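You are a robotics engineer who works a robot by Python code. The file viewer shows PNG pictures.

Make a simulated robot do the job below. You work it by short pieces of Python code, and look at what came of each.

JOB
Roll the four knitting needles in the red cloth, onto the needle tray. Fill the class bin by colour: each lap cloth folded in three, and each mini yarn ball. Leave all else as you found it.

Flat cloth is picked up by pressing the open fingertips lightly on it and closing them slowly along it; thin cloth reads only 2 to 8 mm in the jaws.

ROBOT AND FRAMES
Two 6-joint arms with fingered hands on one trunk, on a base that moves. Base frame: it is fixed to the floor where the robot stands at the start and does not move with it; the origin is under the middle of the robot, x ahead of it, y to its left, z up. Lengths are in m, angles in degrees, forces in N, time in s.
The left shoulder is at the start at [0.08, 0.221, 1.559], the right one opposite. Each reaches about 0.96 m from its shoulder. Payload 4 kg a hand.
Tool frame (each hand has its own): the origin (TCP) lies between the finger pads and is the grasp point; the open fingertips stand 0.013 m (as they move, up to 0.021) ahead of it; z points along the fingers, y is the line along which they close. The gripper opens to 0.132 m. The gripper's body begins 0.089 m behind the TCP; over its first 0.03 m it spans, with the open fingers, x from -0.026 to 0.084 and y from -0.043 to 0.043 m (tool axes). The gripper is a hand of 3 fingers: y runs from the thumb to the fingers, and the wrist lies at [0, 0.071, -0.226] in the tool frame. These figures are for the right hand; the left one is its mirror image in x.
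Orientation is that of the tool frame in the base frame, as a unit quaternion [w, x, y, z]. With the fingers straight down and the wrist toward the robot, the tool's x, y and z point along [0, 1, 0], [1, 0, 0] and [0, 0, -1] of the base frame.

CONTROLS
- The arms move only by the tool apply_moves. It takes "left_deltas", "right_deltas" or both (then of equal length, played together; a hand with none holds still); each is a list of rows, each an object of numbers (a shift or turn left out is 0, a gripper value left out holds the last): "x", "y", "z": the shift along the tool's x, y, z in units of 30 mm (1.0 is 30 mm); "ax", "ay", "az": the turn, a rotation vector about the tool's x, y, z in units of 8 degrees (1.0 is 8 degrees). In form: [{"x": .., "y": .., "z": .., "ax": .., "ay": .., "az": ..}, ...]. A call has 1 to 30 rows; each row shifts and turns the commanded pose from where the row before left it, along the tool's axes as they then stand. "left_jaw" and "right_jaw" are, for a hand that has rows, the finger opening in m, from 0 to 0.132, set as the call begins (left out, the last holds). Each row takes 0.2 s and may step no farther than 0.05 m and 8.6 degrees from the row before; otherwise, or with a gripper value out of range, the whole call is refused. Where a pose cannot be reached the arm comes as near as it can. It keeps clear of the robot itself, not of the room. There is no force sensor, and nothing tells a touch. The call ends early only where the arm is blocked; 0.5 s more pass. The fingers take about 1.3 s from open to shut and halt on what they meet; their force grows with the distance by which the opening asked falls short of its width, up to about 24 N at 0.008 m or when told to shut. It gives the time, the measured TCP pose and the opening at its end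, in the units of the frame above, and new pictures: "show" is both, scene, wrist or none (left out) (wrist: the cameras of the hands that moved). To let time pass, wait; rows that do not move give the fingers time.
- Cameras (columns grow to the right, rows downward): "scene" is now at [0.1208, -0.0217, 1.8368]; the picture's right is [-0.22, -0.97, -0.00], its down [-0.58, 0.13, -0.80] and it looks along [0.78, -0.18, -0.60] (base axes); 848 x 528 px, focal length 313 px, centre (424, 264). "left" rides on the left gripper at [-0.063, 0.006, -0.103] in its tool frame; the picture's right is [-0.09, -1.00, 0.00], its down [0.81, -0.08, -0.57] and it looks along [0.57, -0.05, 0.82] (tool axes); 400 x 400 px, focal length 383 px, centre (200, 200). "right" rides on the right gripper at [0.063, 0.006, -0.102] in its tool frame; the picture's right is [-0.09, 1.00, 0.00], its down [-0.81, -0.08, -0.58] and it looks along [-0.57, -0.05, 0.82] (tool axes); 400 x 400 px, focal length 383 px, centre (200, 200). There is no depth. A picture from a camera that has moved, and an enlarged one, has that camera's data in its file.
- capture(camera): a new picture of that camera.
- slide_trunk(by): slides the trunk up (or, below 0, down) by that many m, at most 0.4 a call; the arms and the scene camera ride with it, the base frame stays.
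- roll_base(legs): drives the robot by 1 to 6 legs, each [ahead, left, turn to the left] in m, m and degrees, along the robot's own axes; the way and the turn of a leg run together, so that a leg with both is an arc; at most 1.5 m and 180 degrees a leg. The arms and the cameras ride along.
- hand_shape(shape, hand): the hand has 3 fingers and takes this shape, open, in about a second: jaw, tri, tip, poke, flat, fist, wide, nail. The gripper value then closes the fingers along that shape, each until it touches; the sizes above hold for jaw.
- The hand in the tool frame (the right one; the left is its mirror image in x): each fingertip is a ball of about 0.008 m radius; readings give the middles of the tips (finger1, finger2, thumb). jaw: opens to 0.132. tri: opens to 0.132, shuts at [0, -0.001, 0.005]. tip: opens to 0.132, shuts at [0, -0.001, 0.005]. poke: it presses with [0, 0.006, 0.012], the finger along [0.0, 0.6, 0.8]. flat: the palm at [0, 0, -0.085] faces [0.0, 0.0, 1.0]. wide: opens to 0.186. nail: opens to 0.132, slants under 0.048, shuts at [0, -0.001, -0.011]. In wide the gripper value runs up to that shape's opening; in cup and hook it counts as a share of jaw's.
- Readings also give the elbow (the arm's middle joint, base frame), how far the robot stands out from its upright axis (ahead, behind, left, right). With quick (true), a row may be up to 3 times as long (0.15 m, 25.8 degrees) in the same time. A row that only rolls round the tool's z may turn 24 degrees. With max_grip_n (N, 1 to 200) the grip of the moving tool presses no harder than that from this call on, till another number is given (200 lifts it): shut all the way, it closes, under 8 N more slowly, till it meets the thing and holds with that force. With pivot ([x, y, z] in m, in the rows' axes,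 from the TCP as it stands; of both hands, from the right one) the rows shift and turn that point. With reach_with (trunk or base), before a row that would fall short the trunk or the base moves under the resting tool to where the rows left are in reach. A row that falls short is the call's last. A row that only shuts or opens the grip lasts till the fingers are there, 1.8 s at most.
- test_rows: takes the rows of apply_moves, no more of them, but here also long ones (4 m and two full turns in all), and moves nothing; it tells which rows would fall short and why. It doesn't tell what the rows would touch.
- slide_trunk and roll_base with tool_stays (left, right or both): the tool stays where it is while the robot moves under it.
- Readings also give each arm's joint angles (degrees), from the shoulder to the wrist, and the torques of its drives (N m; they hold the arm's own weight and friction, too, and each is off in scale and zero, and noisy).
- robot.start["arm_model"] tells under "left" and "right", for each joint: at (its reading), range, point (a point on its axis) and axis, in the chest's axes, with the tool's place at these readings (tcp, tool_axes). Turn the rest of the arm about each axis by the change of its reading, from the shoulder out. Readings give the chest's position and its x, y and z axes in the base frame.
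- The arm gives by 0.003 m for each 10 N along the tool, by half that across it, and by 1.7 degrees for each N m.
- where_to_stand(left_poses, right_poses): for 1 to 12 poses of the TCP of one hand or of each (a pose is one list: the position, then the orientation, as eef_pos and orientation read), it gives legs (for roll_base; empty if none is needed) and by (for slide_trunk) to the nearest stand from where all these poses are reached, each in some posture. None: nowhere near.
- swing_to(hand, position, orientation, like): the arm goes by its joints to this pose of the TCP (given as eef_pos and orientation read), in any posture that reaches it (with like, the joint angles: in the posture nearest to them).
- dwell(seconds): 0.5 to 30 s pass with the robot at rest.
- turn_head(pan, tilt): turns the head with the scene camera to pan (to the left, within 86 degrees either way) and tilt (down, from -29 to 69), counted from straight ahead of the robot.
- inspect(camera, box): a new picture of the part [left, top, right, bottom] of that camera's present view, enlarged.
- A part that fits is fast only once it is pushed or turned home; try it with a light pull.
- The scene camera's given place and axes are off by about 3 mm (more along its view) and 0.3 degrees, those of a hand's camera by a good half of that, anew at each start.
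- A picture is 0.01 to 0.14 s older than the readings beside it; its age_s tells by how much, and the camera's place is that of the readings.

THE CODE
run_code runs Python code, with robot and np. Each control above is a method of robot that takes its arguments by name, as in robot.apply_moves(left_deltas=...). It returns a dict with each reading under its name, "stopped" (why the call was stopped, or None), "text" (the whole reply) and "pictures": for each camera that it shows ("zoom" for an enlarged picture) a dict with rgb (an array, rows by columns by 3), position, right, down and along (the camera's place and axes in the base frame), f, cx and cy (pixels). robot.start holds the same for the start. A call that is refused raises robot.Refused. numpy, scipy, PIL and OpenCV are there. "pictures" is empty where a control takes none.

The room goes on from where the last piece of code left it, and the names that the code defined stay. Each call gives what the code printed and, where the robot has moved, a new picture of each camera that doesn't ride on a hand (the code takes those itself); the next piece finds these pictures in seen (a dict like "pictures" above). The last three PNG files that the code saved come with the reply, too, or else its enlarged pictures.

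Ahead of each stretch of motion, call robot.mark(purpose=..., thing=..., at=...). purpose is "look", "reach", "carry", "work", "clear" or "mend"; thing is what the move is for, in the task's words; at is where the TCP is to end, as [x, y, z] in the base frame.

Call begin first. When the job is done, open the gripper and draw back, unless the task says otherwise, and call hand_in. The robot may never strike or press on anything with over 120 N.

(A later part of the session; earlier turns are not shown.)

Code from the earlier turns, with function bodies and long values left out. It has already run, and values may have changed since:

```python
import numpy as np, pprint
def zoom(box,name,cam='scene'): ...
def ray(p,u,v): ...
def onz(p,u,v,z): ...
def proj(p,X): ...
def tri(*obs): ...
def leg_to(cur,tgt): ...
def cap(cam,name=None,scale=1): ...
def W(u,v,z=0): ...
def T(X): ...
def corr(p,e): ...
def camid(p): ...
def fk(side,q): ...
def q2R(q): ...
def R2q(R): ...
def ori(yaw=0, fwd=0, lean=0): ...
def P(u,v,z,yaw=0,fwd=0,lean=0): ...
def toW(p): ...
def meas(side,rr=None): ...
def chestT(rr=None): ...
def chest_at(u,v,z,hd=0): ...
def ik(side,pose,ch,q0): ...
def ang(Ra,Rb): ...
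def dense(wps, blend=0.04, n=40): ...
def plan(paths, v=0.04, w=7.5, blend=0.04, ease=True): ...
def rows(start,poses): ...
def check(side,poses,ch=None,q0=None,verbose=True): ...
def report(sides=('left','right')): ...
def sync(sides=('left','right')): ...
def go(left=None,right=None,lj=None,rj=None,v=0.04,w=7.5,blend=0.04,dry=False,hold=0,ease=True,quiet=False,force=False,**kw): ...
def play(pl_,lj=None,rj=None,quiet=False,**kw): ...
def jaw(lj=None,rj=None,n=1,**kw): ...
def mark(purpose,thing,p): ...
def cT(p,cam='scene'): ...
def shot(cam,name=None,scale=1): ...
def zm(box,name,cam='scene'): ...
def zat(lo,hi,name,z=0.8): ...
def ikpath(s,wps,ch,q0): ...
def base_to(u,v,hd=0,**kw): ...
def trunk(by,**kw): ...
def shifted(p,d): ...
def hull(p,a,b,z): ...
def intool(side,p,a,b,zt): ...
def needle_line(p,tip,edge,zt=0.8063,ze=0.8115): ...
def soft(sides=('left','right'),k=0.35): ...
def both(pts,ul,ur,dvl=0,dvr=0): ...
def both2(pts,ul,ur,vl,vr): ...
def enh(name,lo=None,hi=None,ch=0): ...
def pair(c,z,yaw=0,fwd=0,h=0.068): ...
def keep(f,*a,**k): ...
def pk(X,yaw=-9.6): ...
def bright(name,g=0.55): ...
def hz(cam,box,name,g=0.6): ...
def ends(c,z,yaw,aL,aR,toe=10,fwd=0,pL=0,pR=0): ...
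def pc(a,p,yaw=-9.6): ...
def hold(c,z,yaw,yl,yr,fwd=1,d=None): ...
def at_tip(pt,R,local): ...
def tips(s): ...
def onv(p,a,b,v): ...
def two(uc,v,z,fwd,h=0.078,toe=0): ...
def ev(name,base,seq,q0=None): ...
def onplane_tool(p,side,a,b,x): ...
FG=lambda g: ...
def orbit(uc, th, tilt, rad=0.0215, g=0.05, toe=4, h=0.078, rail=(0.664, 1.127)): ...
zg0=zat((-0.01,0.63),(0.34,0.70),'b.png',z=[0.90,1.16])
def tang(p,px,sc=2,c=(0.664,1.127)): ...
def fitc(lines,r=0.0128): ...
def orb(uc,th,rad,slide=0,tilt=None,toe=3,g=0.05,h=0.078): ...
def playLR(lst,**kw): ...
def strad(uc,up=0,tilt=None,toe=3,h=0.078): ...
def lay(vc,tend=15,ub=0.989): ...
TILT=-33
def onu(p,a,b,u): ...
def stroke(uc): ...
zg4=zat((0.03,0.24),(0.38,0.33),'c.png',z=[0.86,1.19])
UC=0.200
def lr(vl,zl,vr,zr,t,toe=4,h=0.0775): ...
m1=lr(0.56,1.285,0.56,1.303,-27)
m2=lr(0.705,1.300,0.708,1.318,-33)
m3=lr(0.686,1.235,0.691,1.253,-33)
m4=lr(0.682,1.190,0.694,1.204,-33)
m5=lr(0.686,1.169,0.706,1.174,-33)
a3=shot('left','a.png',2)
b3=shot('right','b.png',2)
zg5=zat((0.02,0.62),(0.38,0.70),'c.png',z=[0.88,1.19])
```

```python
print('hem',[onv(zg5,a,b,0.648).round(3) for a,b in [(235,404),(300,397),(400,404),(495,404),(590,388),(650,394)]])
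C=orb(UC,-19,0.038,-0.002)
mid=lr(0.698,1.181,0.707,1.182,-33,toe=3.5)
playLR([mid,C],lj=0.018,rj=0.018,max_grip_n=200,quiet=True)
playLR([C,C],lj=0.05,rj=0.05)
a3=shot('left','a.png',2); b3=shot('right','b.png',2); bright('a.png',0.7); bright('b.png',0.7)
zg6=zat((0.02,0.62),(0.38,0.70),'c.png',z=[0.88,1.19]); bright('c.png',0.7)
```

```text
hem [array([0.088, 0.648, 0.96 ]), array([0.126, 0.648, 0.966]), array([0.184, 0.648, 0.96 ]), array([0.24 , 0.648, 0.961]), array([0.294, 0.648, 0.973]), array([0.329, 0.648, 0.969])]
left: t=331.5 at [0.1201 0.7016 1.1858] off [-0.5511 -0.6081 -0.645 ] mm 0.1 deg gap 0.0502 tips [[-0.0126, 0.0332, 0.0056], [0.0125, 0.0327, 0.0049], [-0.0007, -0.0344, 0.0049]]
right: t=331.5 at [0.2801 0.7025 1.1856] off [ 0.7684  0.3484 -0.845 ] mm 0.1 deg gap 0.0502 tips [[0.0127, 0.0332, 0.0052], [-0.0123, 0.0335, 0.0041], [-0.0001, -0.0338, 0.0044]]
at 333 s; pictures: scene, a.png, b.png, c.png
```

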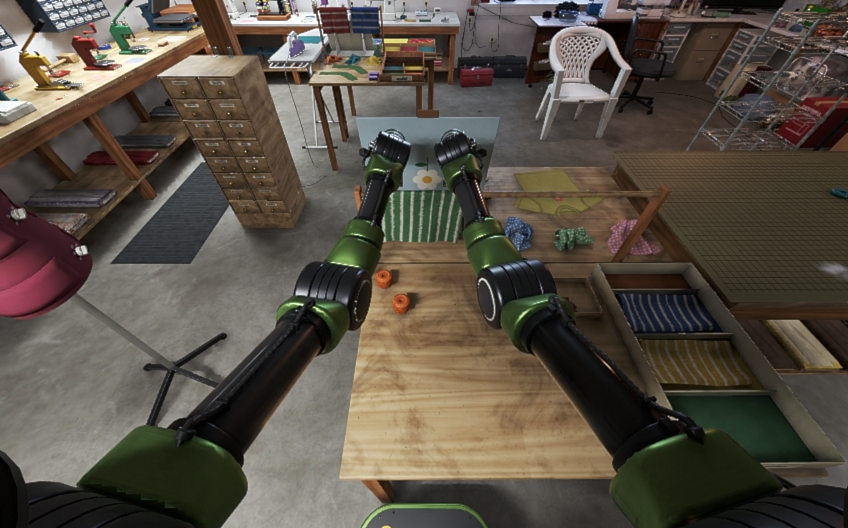

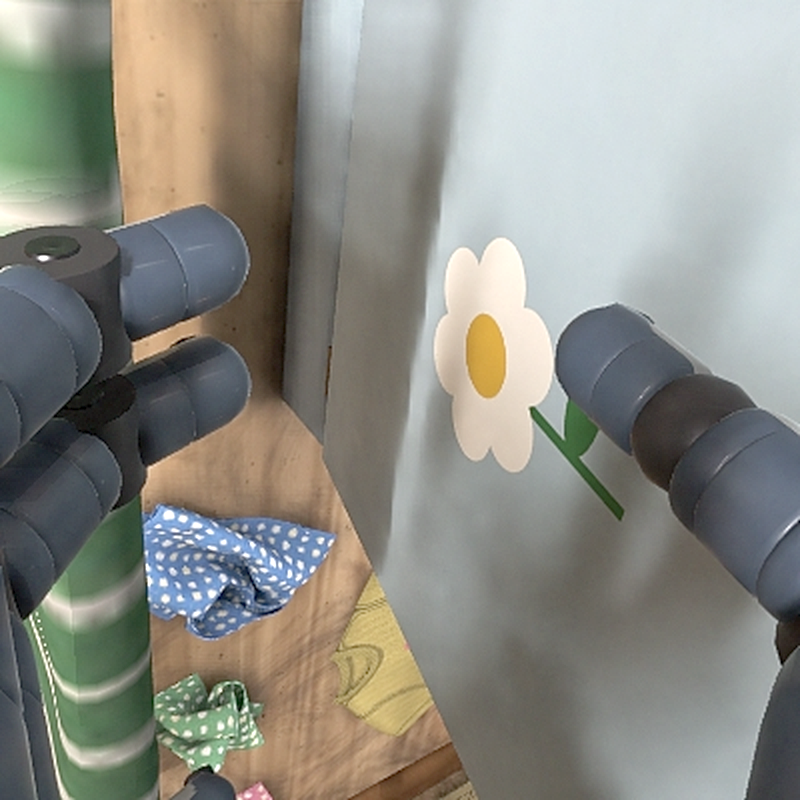

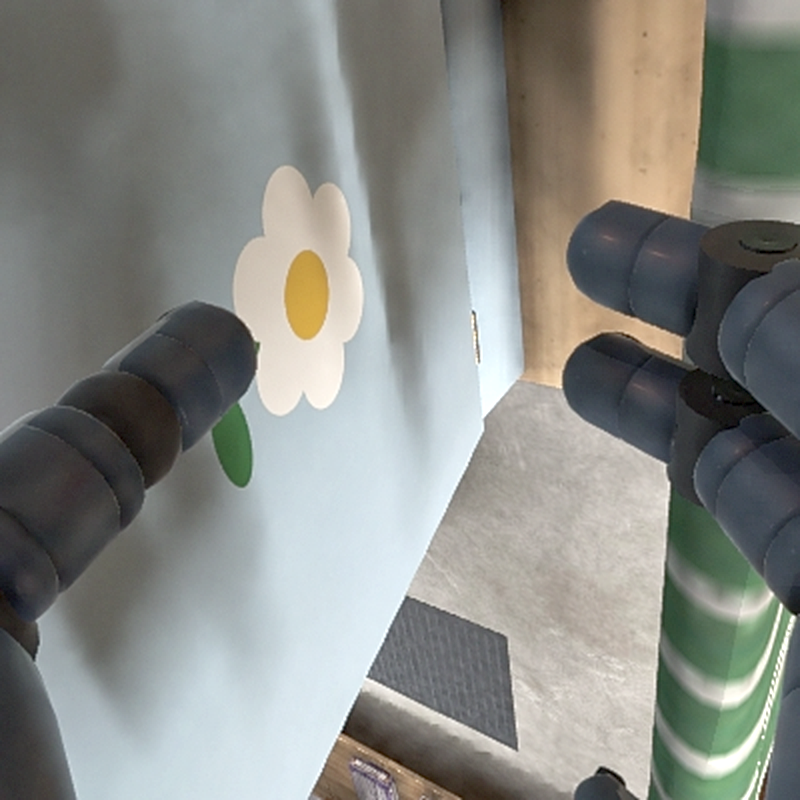

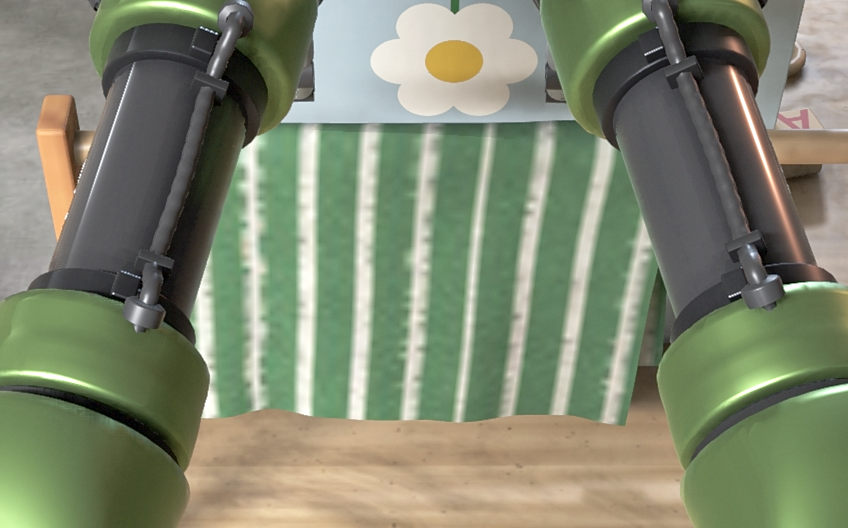

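```python
zg6=zat((0.02,0.62),(0.38,0.70),'c.png',z=[0.88,1.19]); bright('c.png',0.7)
print('top',[onv(zg6,a,b,0.655).round(3) for a,b in [(250,150),(308,150),(369,150),(429,150),(488,150),(544,150),(603,150)]])
print('hem',[onv(zg6,a,b,0.648).round(3) for a,b in [(210,418),(258,411),(305,414),(355,419),(409,420),(458,422),(506,417),(558,415),(611,423),(626,425)]])
print('back corner',onv(zg6,662,367,0.68))
print('orig green top', [onv(zg0,a,b,0.655).round(3) for a,b in [(252,135),(318,135),(385,135),(450,135),(513,135),(573,135),(640,135)]])
print('orig green hem', [onv(zg0,a,b,0.648).round(3) for a,b in [(288,412),(345,405),(397,409),(452,414),(513,415),(568,415),(625,409),(683,407),(738,415)]])
```

```text
top [array([0.11 , 0.655, 1.132]), array([0.139, 0.655, 1.132]), array([0.171, 0.655, 1.132]), array([0.201, 0.655, 1.132]), array([0.232, 0.655, 1.132]), array([0.26 , 0.655, 1.132]), array([0.291, 0.655, 1.133])]
hem [array([0.073, 0.648, 0.949]), array([0.101, 0.648, 0.955]), array([0.129, 0.648, 0.952]), array([0.158, 0.648, 0.948]), array([0.189, 0.648, 0.948]), array([0.218, 0.648, 0.946]), array([0.246, 0.648, 0.95 ]), array([0.277, 0.648, 0.952]), array([0.308, 0.648, 0.945]), array([0.317, 0.648, 0.944])]
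back corner [0.3393 0.68   0.9607]
orig green top [array([0.083, 0.655, 1.13 ]), array([0.114, 0.655, 1.13 ]), array([0.145, 0.655, 1.13 ]), array([0.175, 0.655, 1.13 ]), array([0.204, 0.655, 1.13 ]), array([0.232, 0.655, 1.13 ]), array([0.263, 0.655, 1.13 ])]
orig green hem [array([0.051, 0.648, 0.954]), array([0.082, 0.648, 0.959]), array([0.109, 0.648, 0.956]), array([0.137, 0.648, 0.953]), array([0.17 , 0.648, 0.952]), array([0.199, 0.648, 0.952]), array([0.23 , 0.648, 0.957]), array([0.26 , 0.648, 0.959]), array([0.289, 0.648, 0.953])]
at 333 s; pictures: c.png
```

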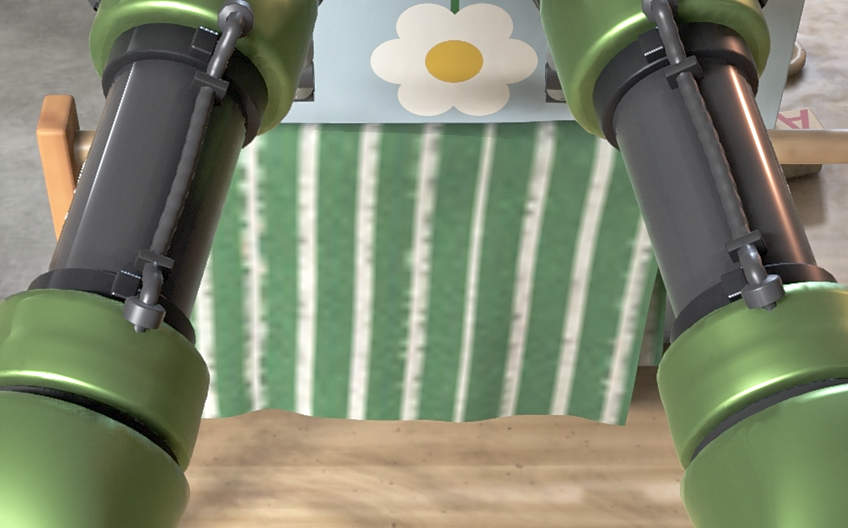

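```python
UC=0.197
def stroke2(uc,s0,s1):
    d=-28-TILT
    return ([orb(uc,-27+d,0.027,-s0*0.8),orb(uc,-30+d,0.020,-s0),orb(uc,-30+d,0.0187,-s0)]
      +[orb(uc,th+d,0.019) for th in np.linspace(-30,118,10)[1:]]
      +[orb(uc,134+d,0.0183),orb(uc,148+d,0.018),orb(uc,148+d,0.018,s1*0.55),orb(uc,148+d,0.018,s1),orb(uc,148+d,0.024,s1-0.001),orb(uc,138+d,0.029,0.002)])
SL=stroke2(UC,0.002,0.008); SR=stroke2(UC,0.0,0.004)
mark('work','green lap cloth',SL[-1][0])
playLR([(a[0],b[1]) for a,b in zip(SL,SR)])
zg7=zat((0.02,0.62),(0.38,0.70),'c.png',z=[0.86,1.16]); bright('c.png',0.7)
a3=shot('left','a.png',2); b3=shot('right','b.png',2); bright('a.png',0.7); bright('b.png',0.7)
```

```text
left: t=337.8 at [0.1178 0.6712 1.1268] off [ 0.1133 -0.8479 -0.0024] mm 0.1 deg gap 0.0498 tips [[-0.0126, 0.0332, 0.0056], [0.0122, 0.0325, 0.006], [-0.0007, -0.0344, 0.0049]]
right: t=337.8 at [0.2782 0.6736 1.1259] off [ 1.9286  1.5557 -0.9024] mm 0.1 deg gap 0.0504 tips [[0.0127, 0.0332, 0.0052], [-0.0117, 0.0337, 0.0059], [-0.0001, -0.0338, 0.0044]]
at 339 s; pictures: scene, c.png, a.png, b.png
```

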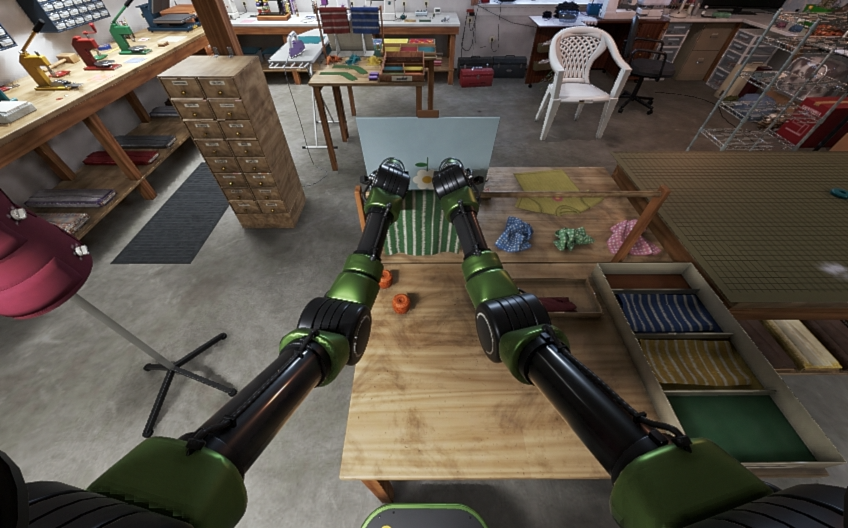

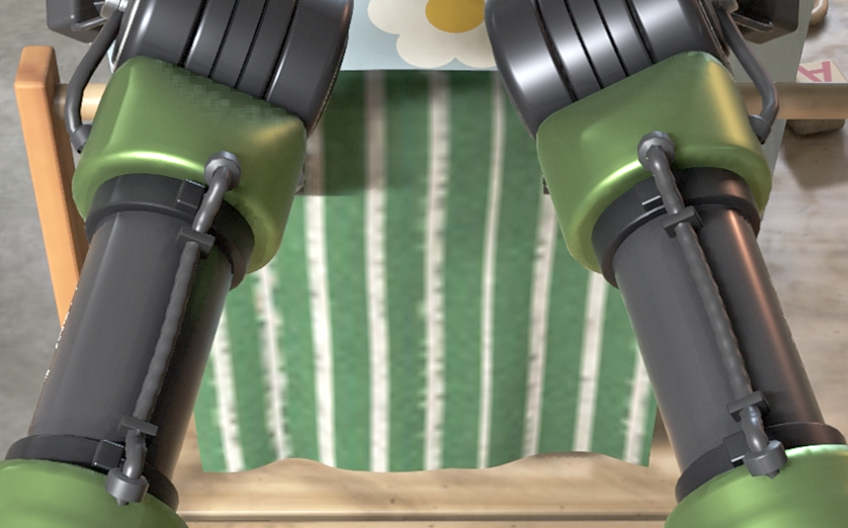

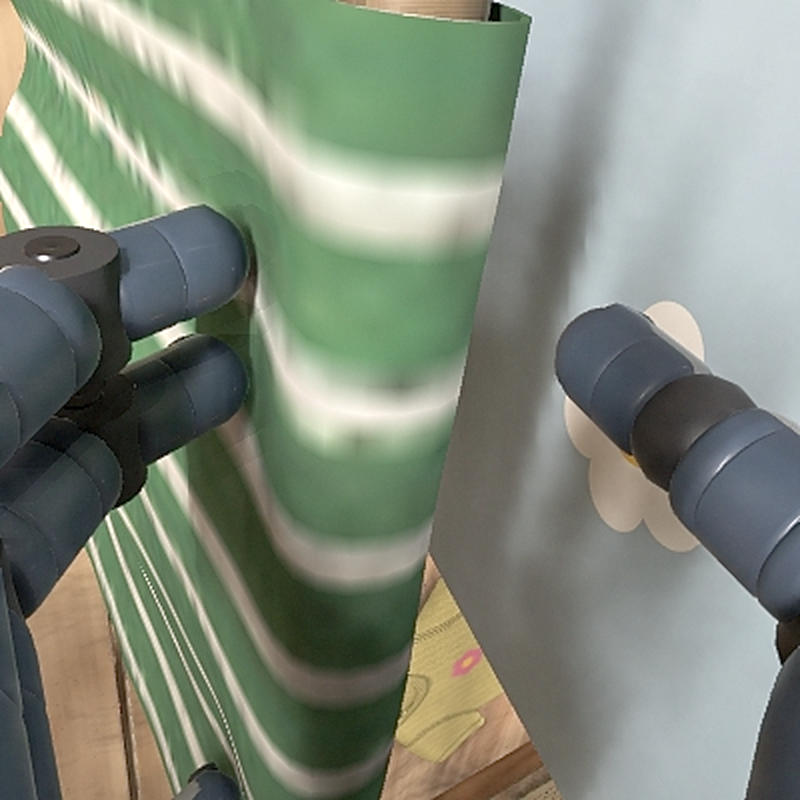

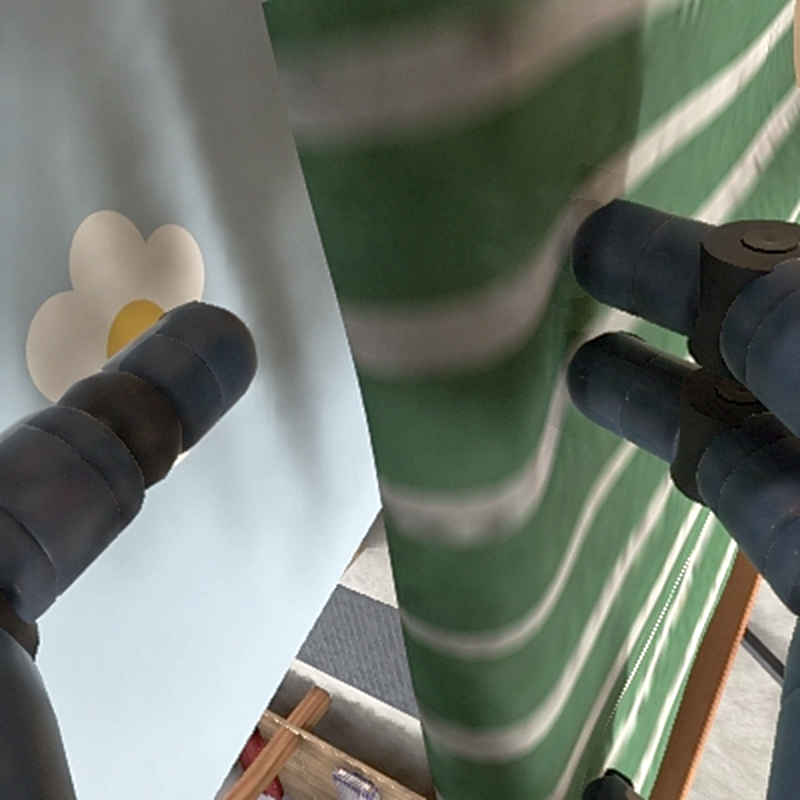

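```python
print([onv(zg7,a,b,0.648).round(3) for a,b in [(203,471),(285,459),(380,472),(433,469),(533,456),(583,452),(648,467)]])
mark('reach','green lap cloth',strad(UC,0.023)[0])
ups2=[0.003,0.0055,0.0075,0.009,0.0105,0.0117,0.0128,0.0138,0.0147,0.0155,0.0163,0.0173,0.0185,0.0205,0.023]
playLR([orb(UC,132,0.032)]+[strad(UC,0.0)]*7+[strad(UC,x) for x in ups2],lj=0,rj=0,max_grip_n=6)
a3=shot('left','a.png',2); b3=shot('right','b.png',2); bright('a.png',0.7); bright('b.png',0.7)
zg8=zat((0.02,0.62),(0.38,0.70),'c.png',z=[0.86,1.18]); bright('c.png',0.7)
```

```text
[array([0.07 , 0.648, 0.882]), array([0.118, 0.648, 0.892]), array([0.172, 0.648, 0.881]), array([0.203, 0.648, 0.884]), array([0.261, 0.648, 0.895]), array([0.289, 0.648, 0.898]), array([0.328, 0.648, 0.886])]
left: t=344.0 at [0.1198 0.6481 1.1523] off [-0.0368  0.2826 -0.1828] mm 0.1 deg gap 0.0069 tips [[-0.0122, 0.0063, 0.0032], [0.0122, 0.0054, 0.0043], [0.0005, -0.0107, 0.0019]]
right: t=344.0 at [0.2752 0.6497 1.1512] off [ 1.0436  1.9333 -1.2828] mm 0.1 deg gap 0.0074 tips [[0.0125, 0.0063, 0.0036], [-0.0125, 0.0075, 0.0037], [0.0007, -0.0095, 0.0028]]
at 344 s; pictures: scene, a.png, b.png, c.png
```

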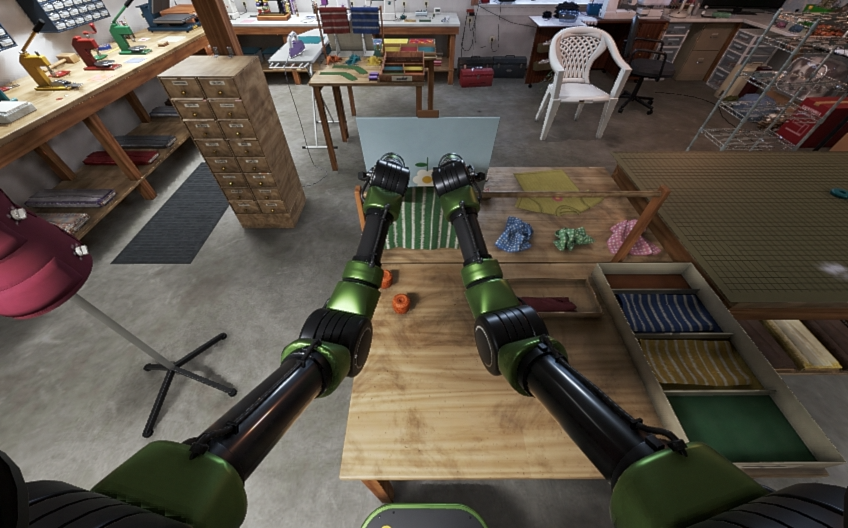

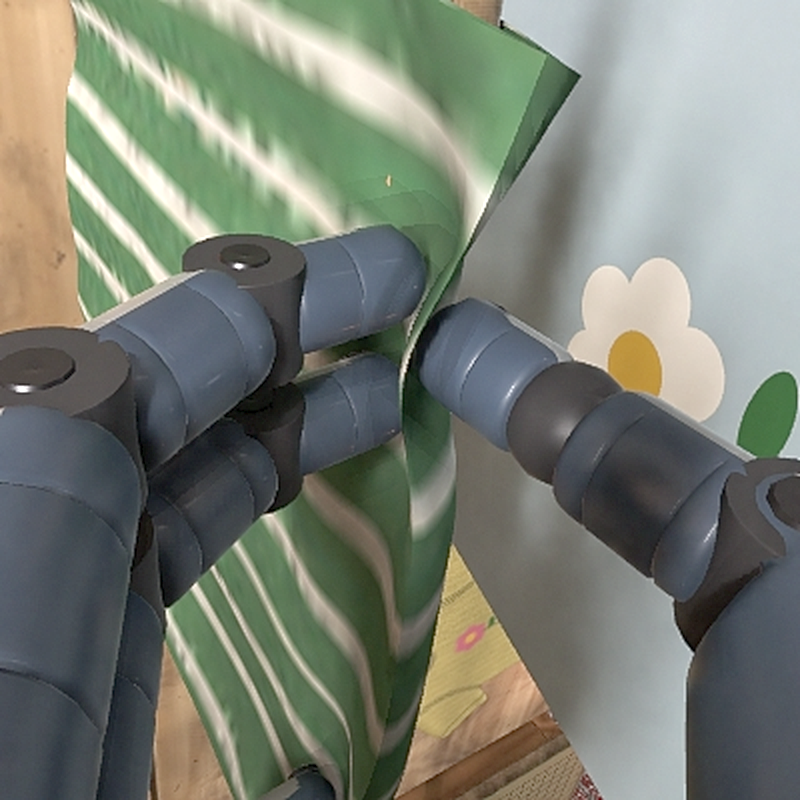

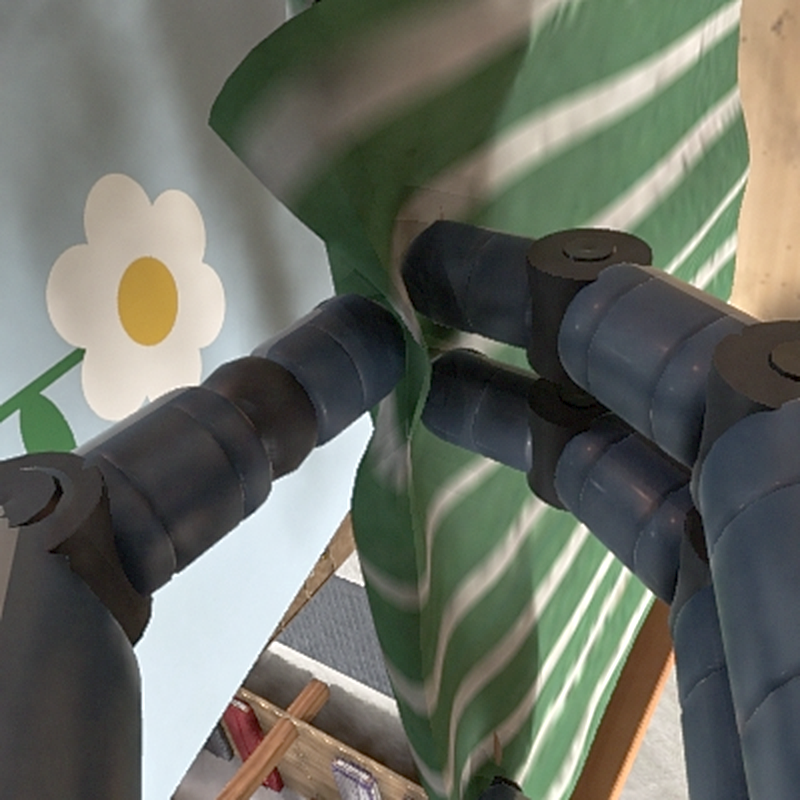

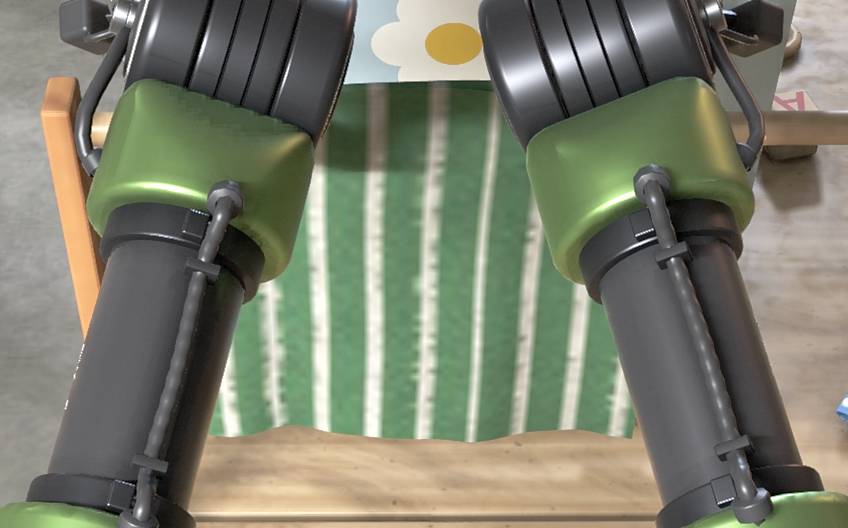

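```python
mark('carry','green lap cloth',(np.array([0.91,0.155,0.833]),))
A=two(UC,0.624,1.188,-30,toe=3); B=two(UC+0.004,0.53,1.19,-23,toe=4); C=two(0.208,0.285,1.155,-10,toe=5)
go(left=[A[0],B[0],C[0]],right=[A[1],B[1],C[1]],v=[0.015,0.022,0.032],blend=0.03)
zg4=zat((0.03,0.24),(0.38,0.33),'c.png',z=[0.86,1.19]); bright('c.png',0.7)
a3=shot('left','a.png',2); b3=shot('right','b.png',2); bright('a.png',0.7); bright('b.png',0.7)
```

```text
left: n=16 margin 6 at [ -20.   29.    0.  116.  -20.  -92. -166.] err 0.0002 jump 6 end [ -25.   21.    0.  131.  -23. -105. -166.]
  right: n=16 margin 6 at [ -23.   24.    0.  125.  -22.  -99. -166.] err 0.0002 jump 6 end [ -25.   21.    0.  131.  -23. -105. -166.]
left: t=348.6 at [0.1294 0.2829 1.1549] off [-0.5522 -2.1355 -0.1   ] mm 0.4 deg gap 0.0068 tips [[-0.0123, 0.0054, 0.0041], [0.0122, 0.0054, 0.0043], [0.0005, -0.0107, 0.0019]]
right: t=348.6 at [0.2872 0.2848 1.1543] off [ 1.192 -0.181 -0.7  ] mm 0.4 deg gap 0.0074 tips [[0.0116, 0.0082, 0.0045], [-0.0125, 0.0075, 0.0037], [0.0007, -0.0095, 0.0028]]
at 351 s; pictures: scene, c.png, a.png, b.png
```

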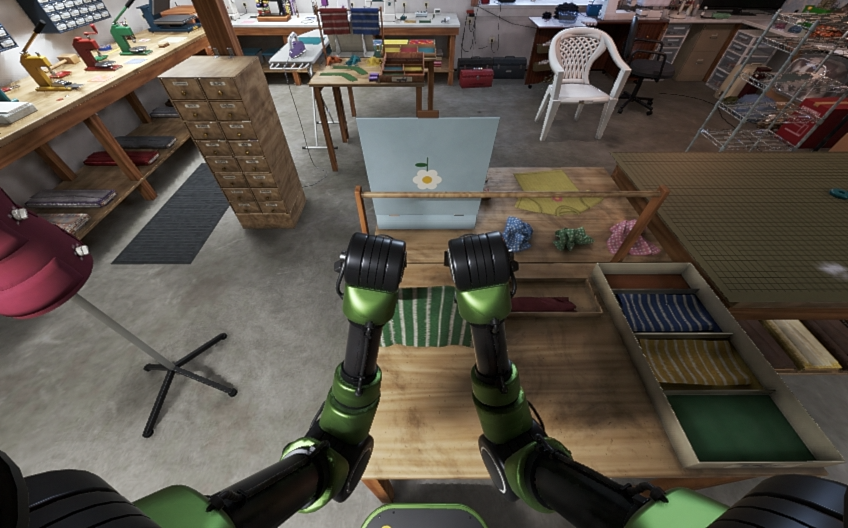

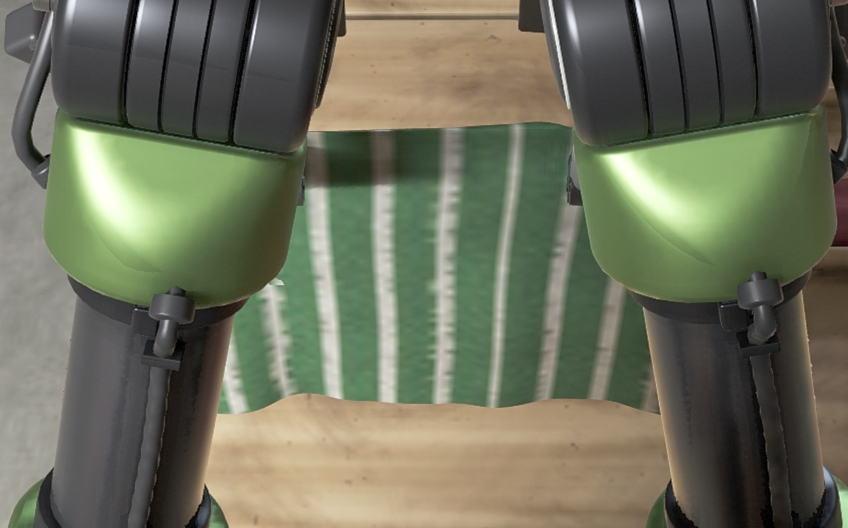

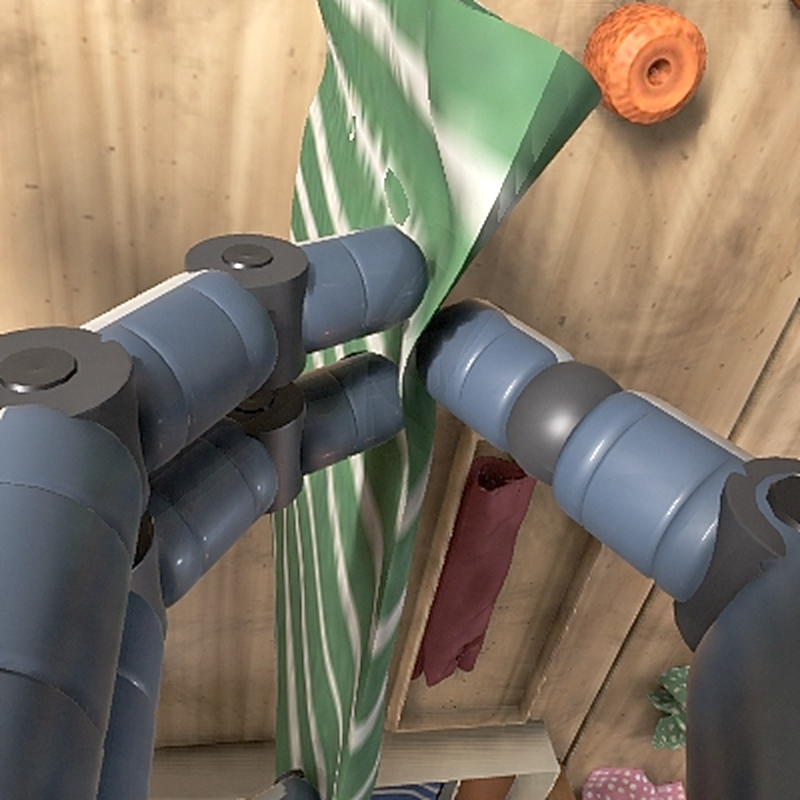

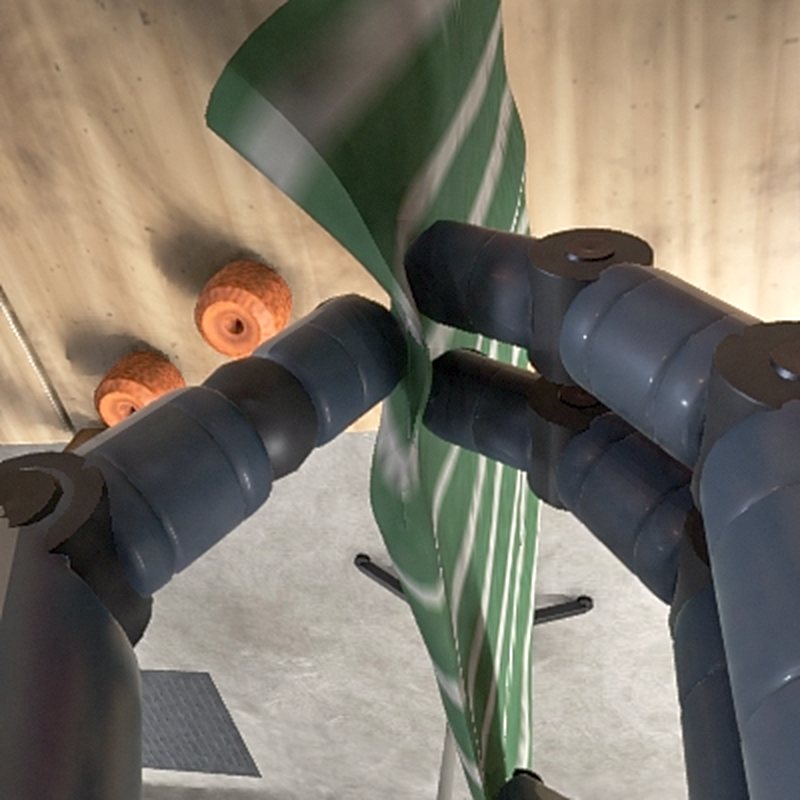

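```python
for nm,pz,p,ph in [('s2',(285,397),a3,(330,35)),('s3',(334,397),a3,(313,108)),('s4',(389,402),a3,(297,175)),('s8',(597,399),b3,(500,20)),('s7',(543,401),b3,(508,90)),('s6',(493,406),b3,(524,175))]:
    print(nm,tri((zg4,*pz),(p,ph[0]/2,ph[1]/2)))
print('ball A',tri((a3,659/2,69/2),(b3,235/2,326/2)))
print('top',[onv(zg4,a,b,0.29).round(3) for a,b in [(317,131),(384,130),(452,127),(518,124)]])
base_to(0.985,-0.345,0)
report()
a3=shot('left','a.png',2); b3=shot('right','b.png',2); bright('a.png',0.7); bright('b.png',0.7)
zg9=zat((0.82,0.0),(1.16,0.24),'c.png',z=[0.80,1.18]); bright('c.png',0.7)
```

```text
s2 (array([0.1244, 0.2969, 0.8984]), [0.002, 0.002])
s3 (array([0.1533, 0.2921, 0.9074]), [0.0016, 0.0016])
s4 (array([0.1844, 0.2886, 0.907 ]), [0.0008, 0.0008])
s8 (array([0.2992, 0.2832, 0.9235]), [0.003, 0.003])
s7 (array([0.2704, 0.2837, 0.9186]), [0.0015, 0.0015])
s6 (array([0.2395, 0.2775, 0.9289]), [0.0042, 0.0042])
ball A (array([0.1265, 0.4832, 0.8419]), [0.0007, 0.0007])
top [array([0.156, 0.29 , 1.157]), array([0.186, 0.29 , 1.158]), array([0.217, 0.29 , 1.16 ]), array([0.246, 0.29 , 1.162])]
base None [ 0.9915 -0.3434  0.    ] -0.09999999999999432 [0.57, 0.29, 0.315, 0.317]
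left: t=356.3 at [0.9098 0.1743 1.1535] off [0. 0. 0.] mm 0.0 deg gap 0.0068 tips [[-0.0123, 0.0054, 0.0041], [0.0122, 0.0054, 0.0043], [0.0005, -0.0107, 0.0019]]
right: t=356.3 at [1.0683 0.1772 1.1542] off [0. 0. 0.] mm 0.0 deg gap 0.0074 tips [[0.0116, 0.0082, 0.0045], [-0.0125, 0.0075, 0.0037], [0.0007, -0.0095, 0.0028]]
at 356 s; pictures: scene, a.png, b.png, c.png
```

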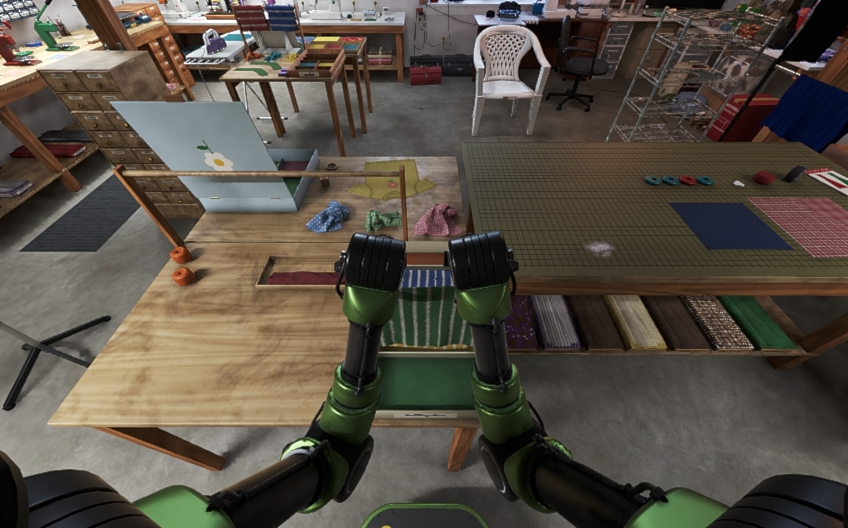

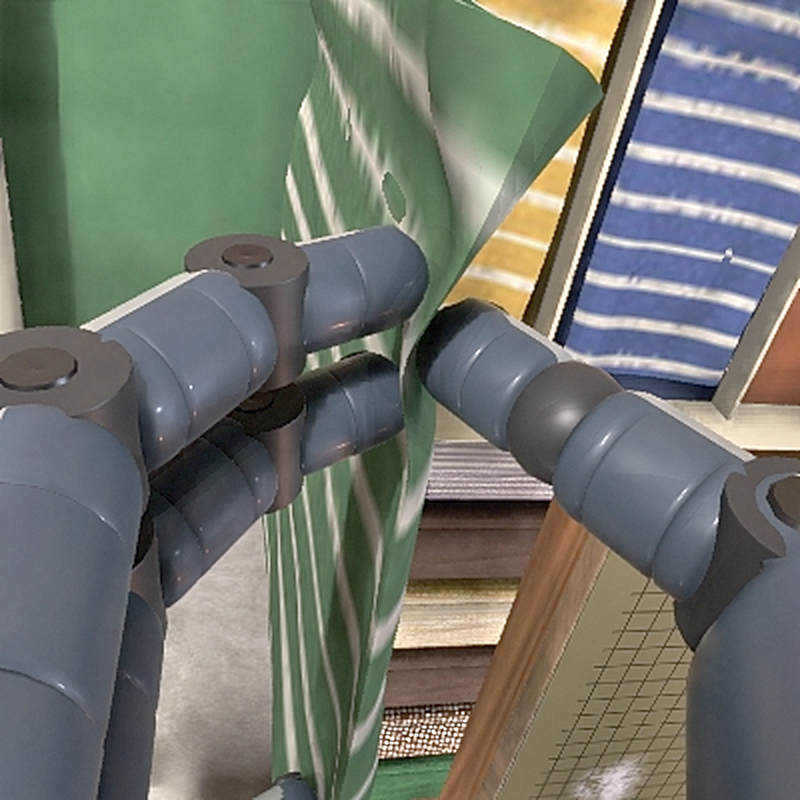

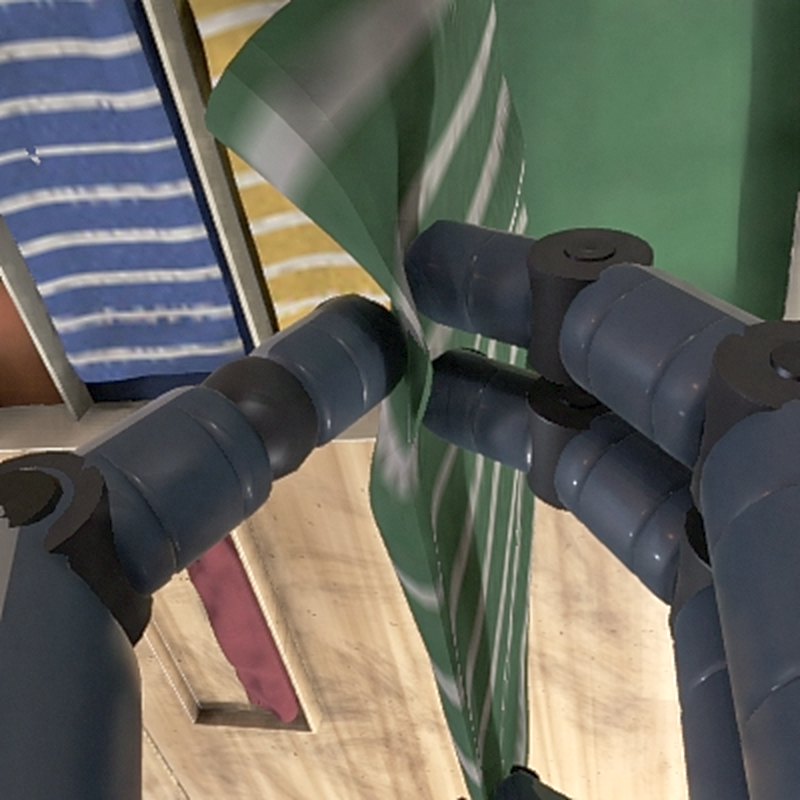

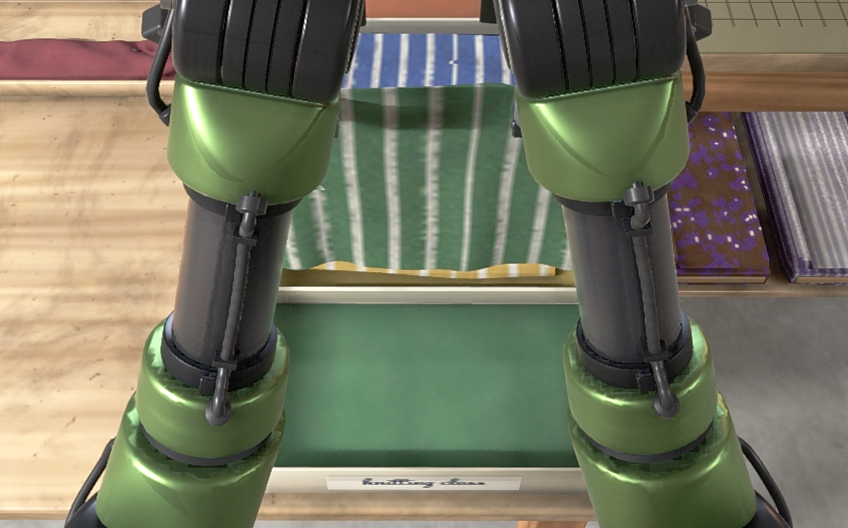

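```python
print('far divider top',onz(zg9,430,288,0.8275),'foot',onz(zg9,430,304,0.804),'near wall top',onz(zg9,430,468,0.863))
UB=0.988
w1=two(UB,0.164,1.085,-10,toe=4.5,h=0.079); w2=two(UB,0.156,1.047,-9,toe=4,h=0.079); w3=two(UB,0.042,0.937,-2,toe=4,h=0.079); w4=two(UB,0.155,0.833,15,toe=4,h=0.079)
go(left=[w1[0],w2[0],w3[0],w4[0]],right=[w1[1],w2[1],w3[1],w4[1]],v=0.02,blend=0.0,dry=True)
mark('work','green lap cloth',w4[0])
go(left=[w1[0],w2[0],w3[0]],right=[w1[1],w2[1],w3[1]],v=[0.03,0.02,0.022],blend=0.01)
a3=shot('left','a.png',2); b3=shot('right','b.png',2); bright('a.png',0.7); bright('b.png',0.7)
```

```text
far divider top [0.9958 0.2002 0.8275] foot [0.996  0.1954 0.804 ] near wall top [0.9955 0.0274 0.863 ]
  left: n=23 margin 6 at [ -25.   19.    0.  131.  -23. -103. -166.] err 0.0002 jump 6 end [ -19.    8.    0.   92.  -10.  -76. -157.]
  right: n=23 margin 6 at [ -25.   19.    0.  131.  -23. -103. -166.] err 0.0002 jump 6 end [ -20.    8.    0.   91.  -10.  -76. -156.]
  left: n=13 margin 7 at [ -25.   18.    0.  131.  -23. -102. -165.] err 0.0001 jump 4 end [ -33.  -14.    0.  130.  -24.  -81. -147.]
  right: n=13 margin 7 at [ -25.   18.    0.  131.  -23. -102. -165.] err 0.0001 jump 4 end [ -34.  -14.    0.  130.  -24.  -81. -146.]
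left: t=360.2 at [0.9088 0.0434 0.937 ] off [-0.1787  1.3837  0.    ] mm 0.2 deg gap 0.0068 tips [[-0.0123, 0.0054, 0.0041], [0.0122, 0.0054, 0.0043], [0.0005, -0.0107, 0.0019]]
right: t=360.2 at [1.0648 0.0439 0.937 ] off [-2.2453  1.8647  0.    ] mm 0.2 deg gap 0.0074 tips [[0.0116, 0.0082, 0.0045], [-0.0125, 0.0075, 0.0037], [0.0007, -0.0095, 0.0028]]
at 360 s; pictures: scene, a.png, b.png
```

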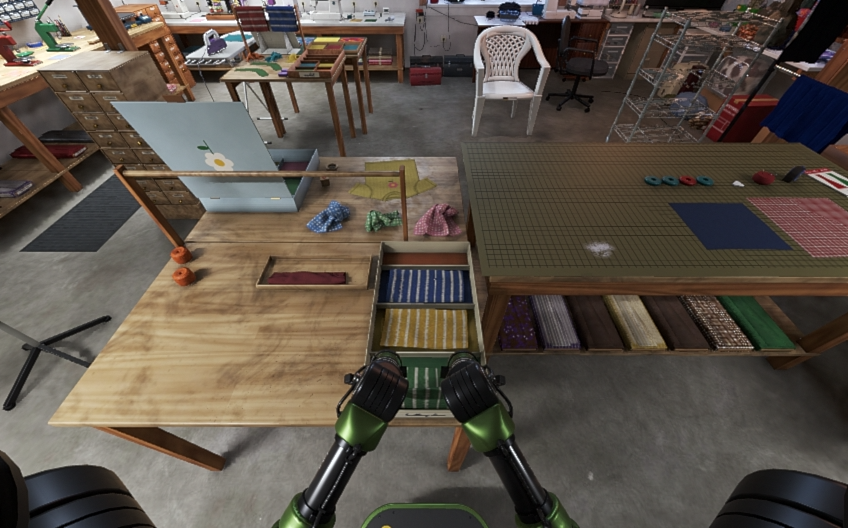

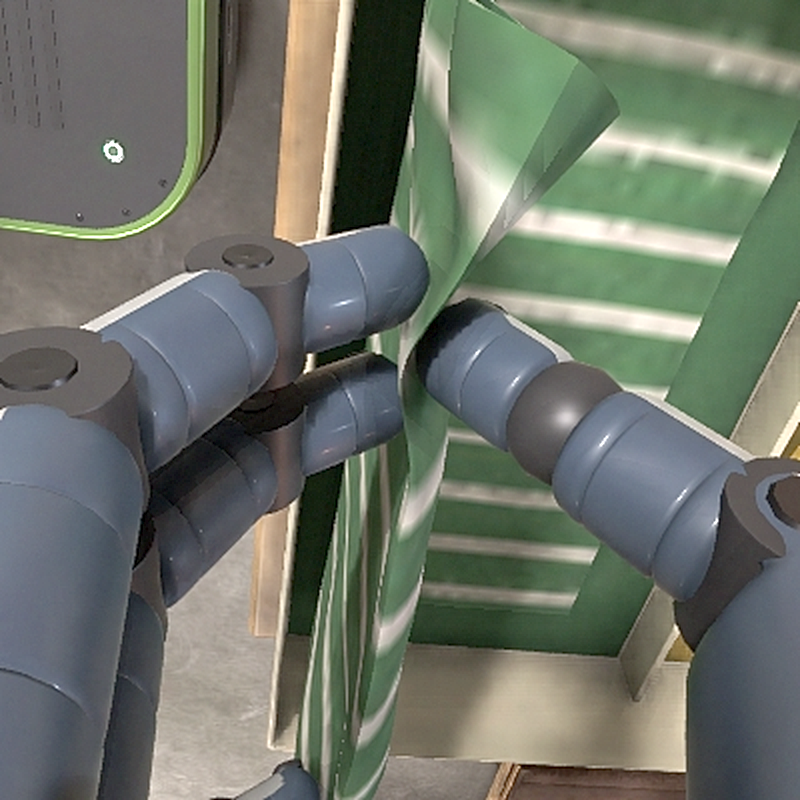

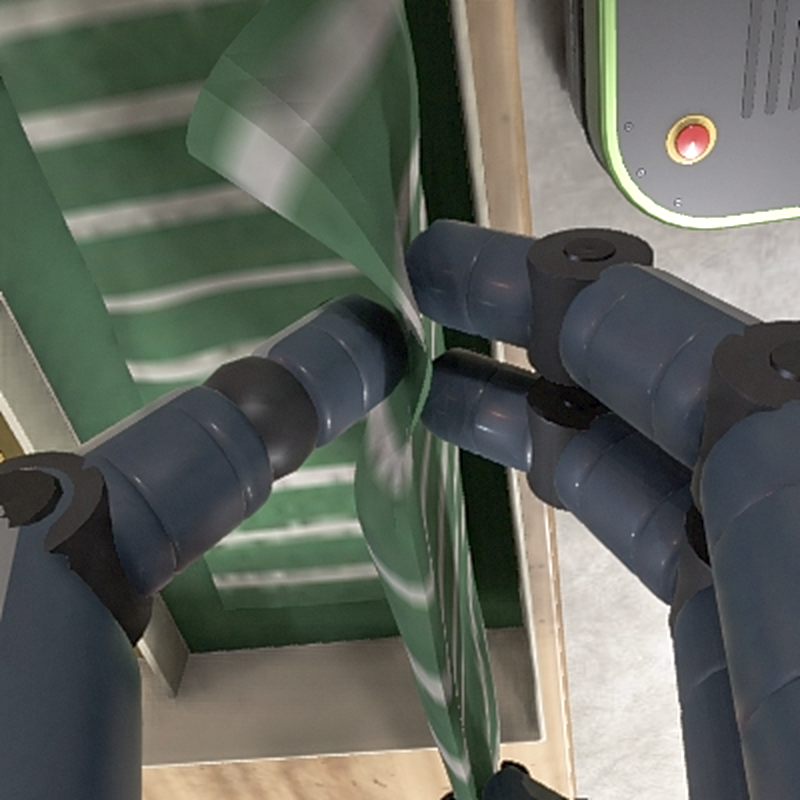

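```python
print([hull(a3,a,b,0.806).round(3) for a,b in [(800,125),(668,395),(570,613)]])
print([hull(b3,a,b,0.806).round(3) for a,b in [(0,70),(133,385),(224,608)]])
go(left=[w4[0]],right=[w4[1]],v=0.02,blend=0.0)
a3=shot('left','a.png',2); b3=shot('right','b.png',2); bright('a.png',0.7); bright('b.png',0.7)
zg10=zat((0.82,0.0),(1.16,0.24),'c.png',z=[0.80,0.88]); bright('c.png',0.7)
```

```text
[array([0.89 , 0.168, 0.806]), array([0.991, 0.164, 0.806]), array([1.117, 0.163, 0.806])]
[array([1.099, 0.16 , 0.806]), array([0.987, 0.163, 0.806]), array([0.861, 0.166, 0.806])]
  left: n=9 margin 15 at [ -19.    8.    0.   91.  -10.  -76. -157.] err 0.0000 jump 6 end [ -19.    8.    0.   91.  -10.  -76. -157.]
  right: n=9 margin 16 at [ -19.    8.    0.   91.  -10.  -76. -156.] err 0.0000 jump 6 end [ -19.    8.    0.   91.  -10.  -76. -156.]
left: t=362.8 at [0.9081 0.1572 0.8338] off [-0.9346  2.1833  0.8   ] mm 0.2 deg gap 0.0068 tips [[-0.0123, 0.0054, 0.0041], [0.0122, 0.0054, 0.0043], [0.0005, -0.0107, 0.0019]]
right: t=362.8 at [1.0664 0.1572 0.8331] off [-0.6355  2.2478  0.1   ] mm 0.1 deg gap 0.0064 tips [[0.0116, 0.0082, 0.0045], [-0.0125, 0.0075, 0.0037], [0.0007, -0.0095, 0.0028]]
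at 363 s; pictures: scene, a.png, b.png, c.png
```

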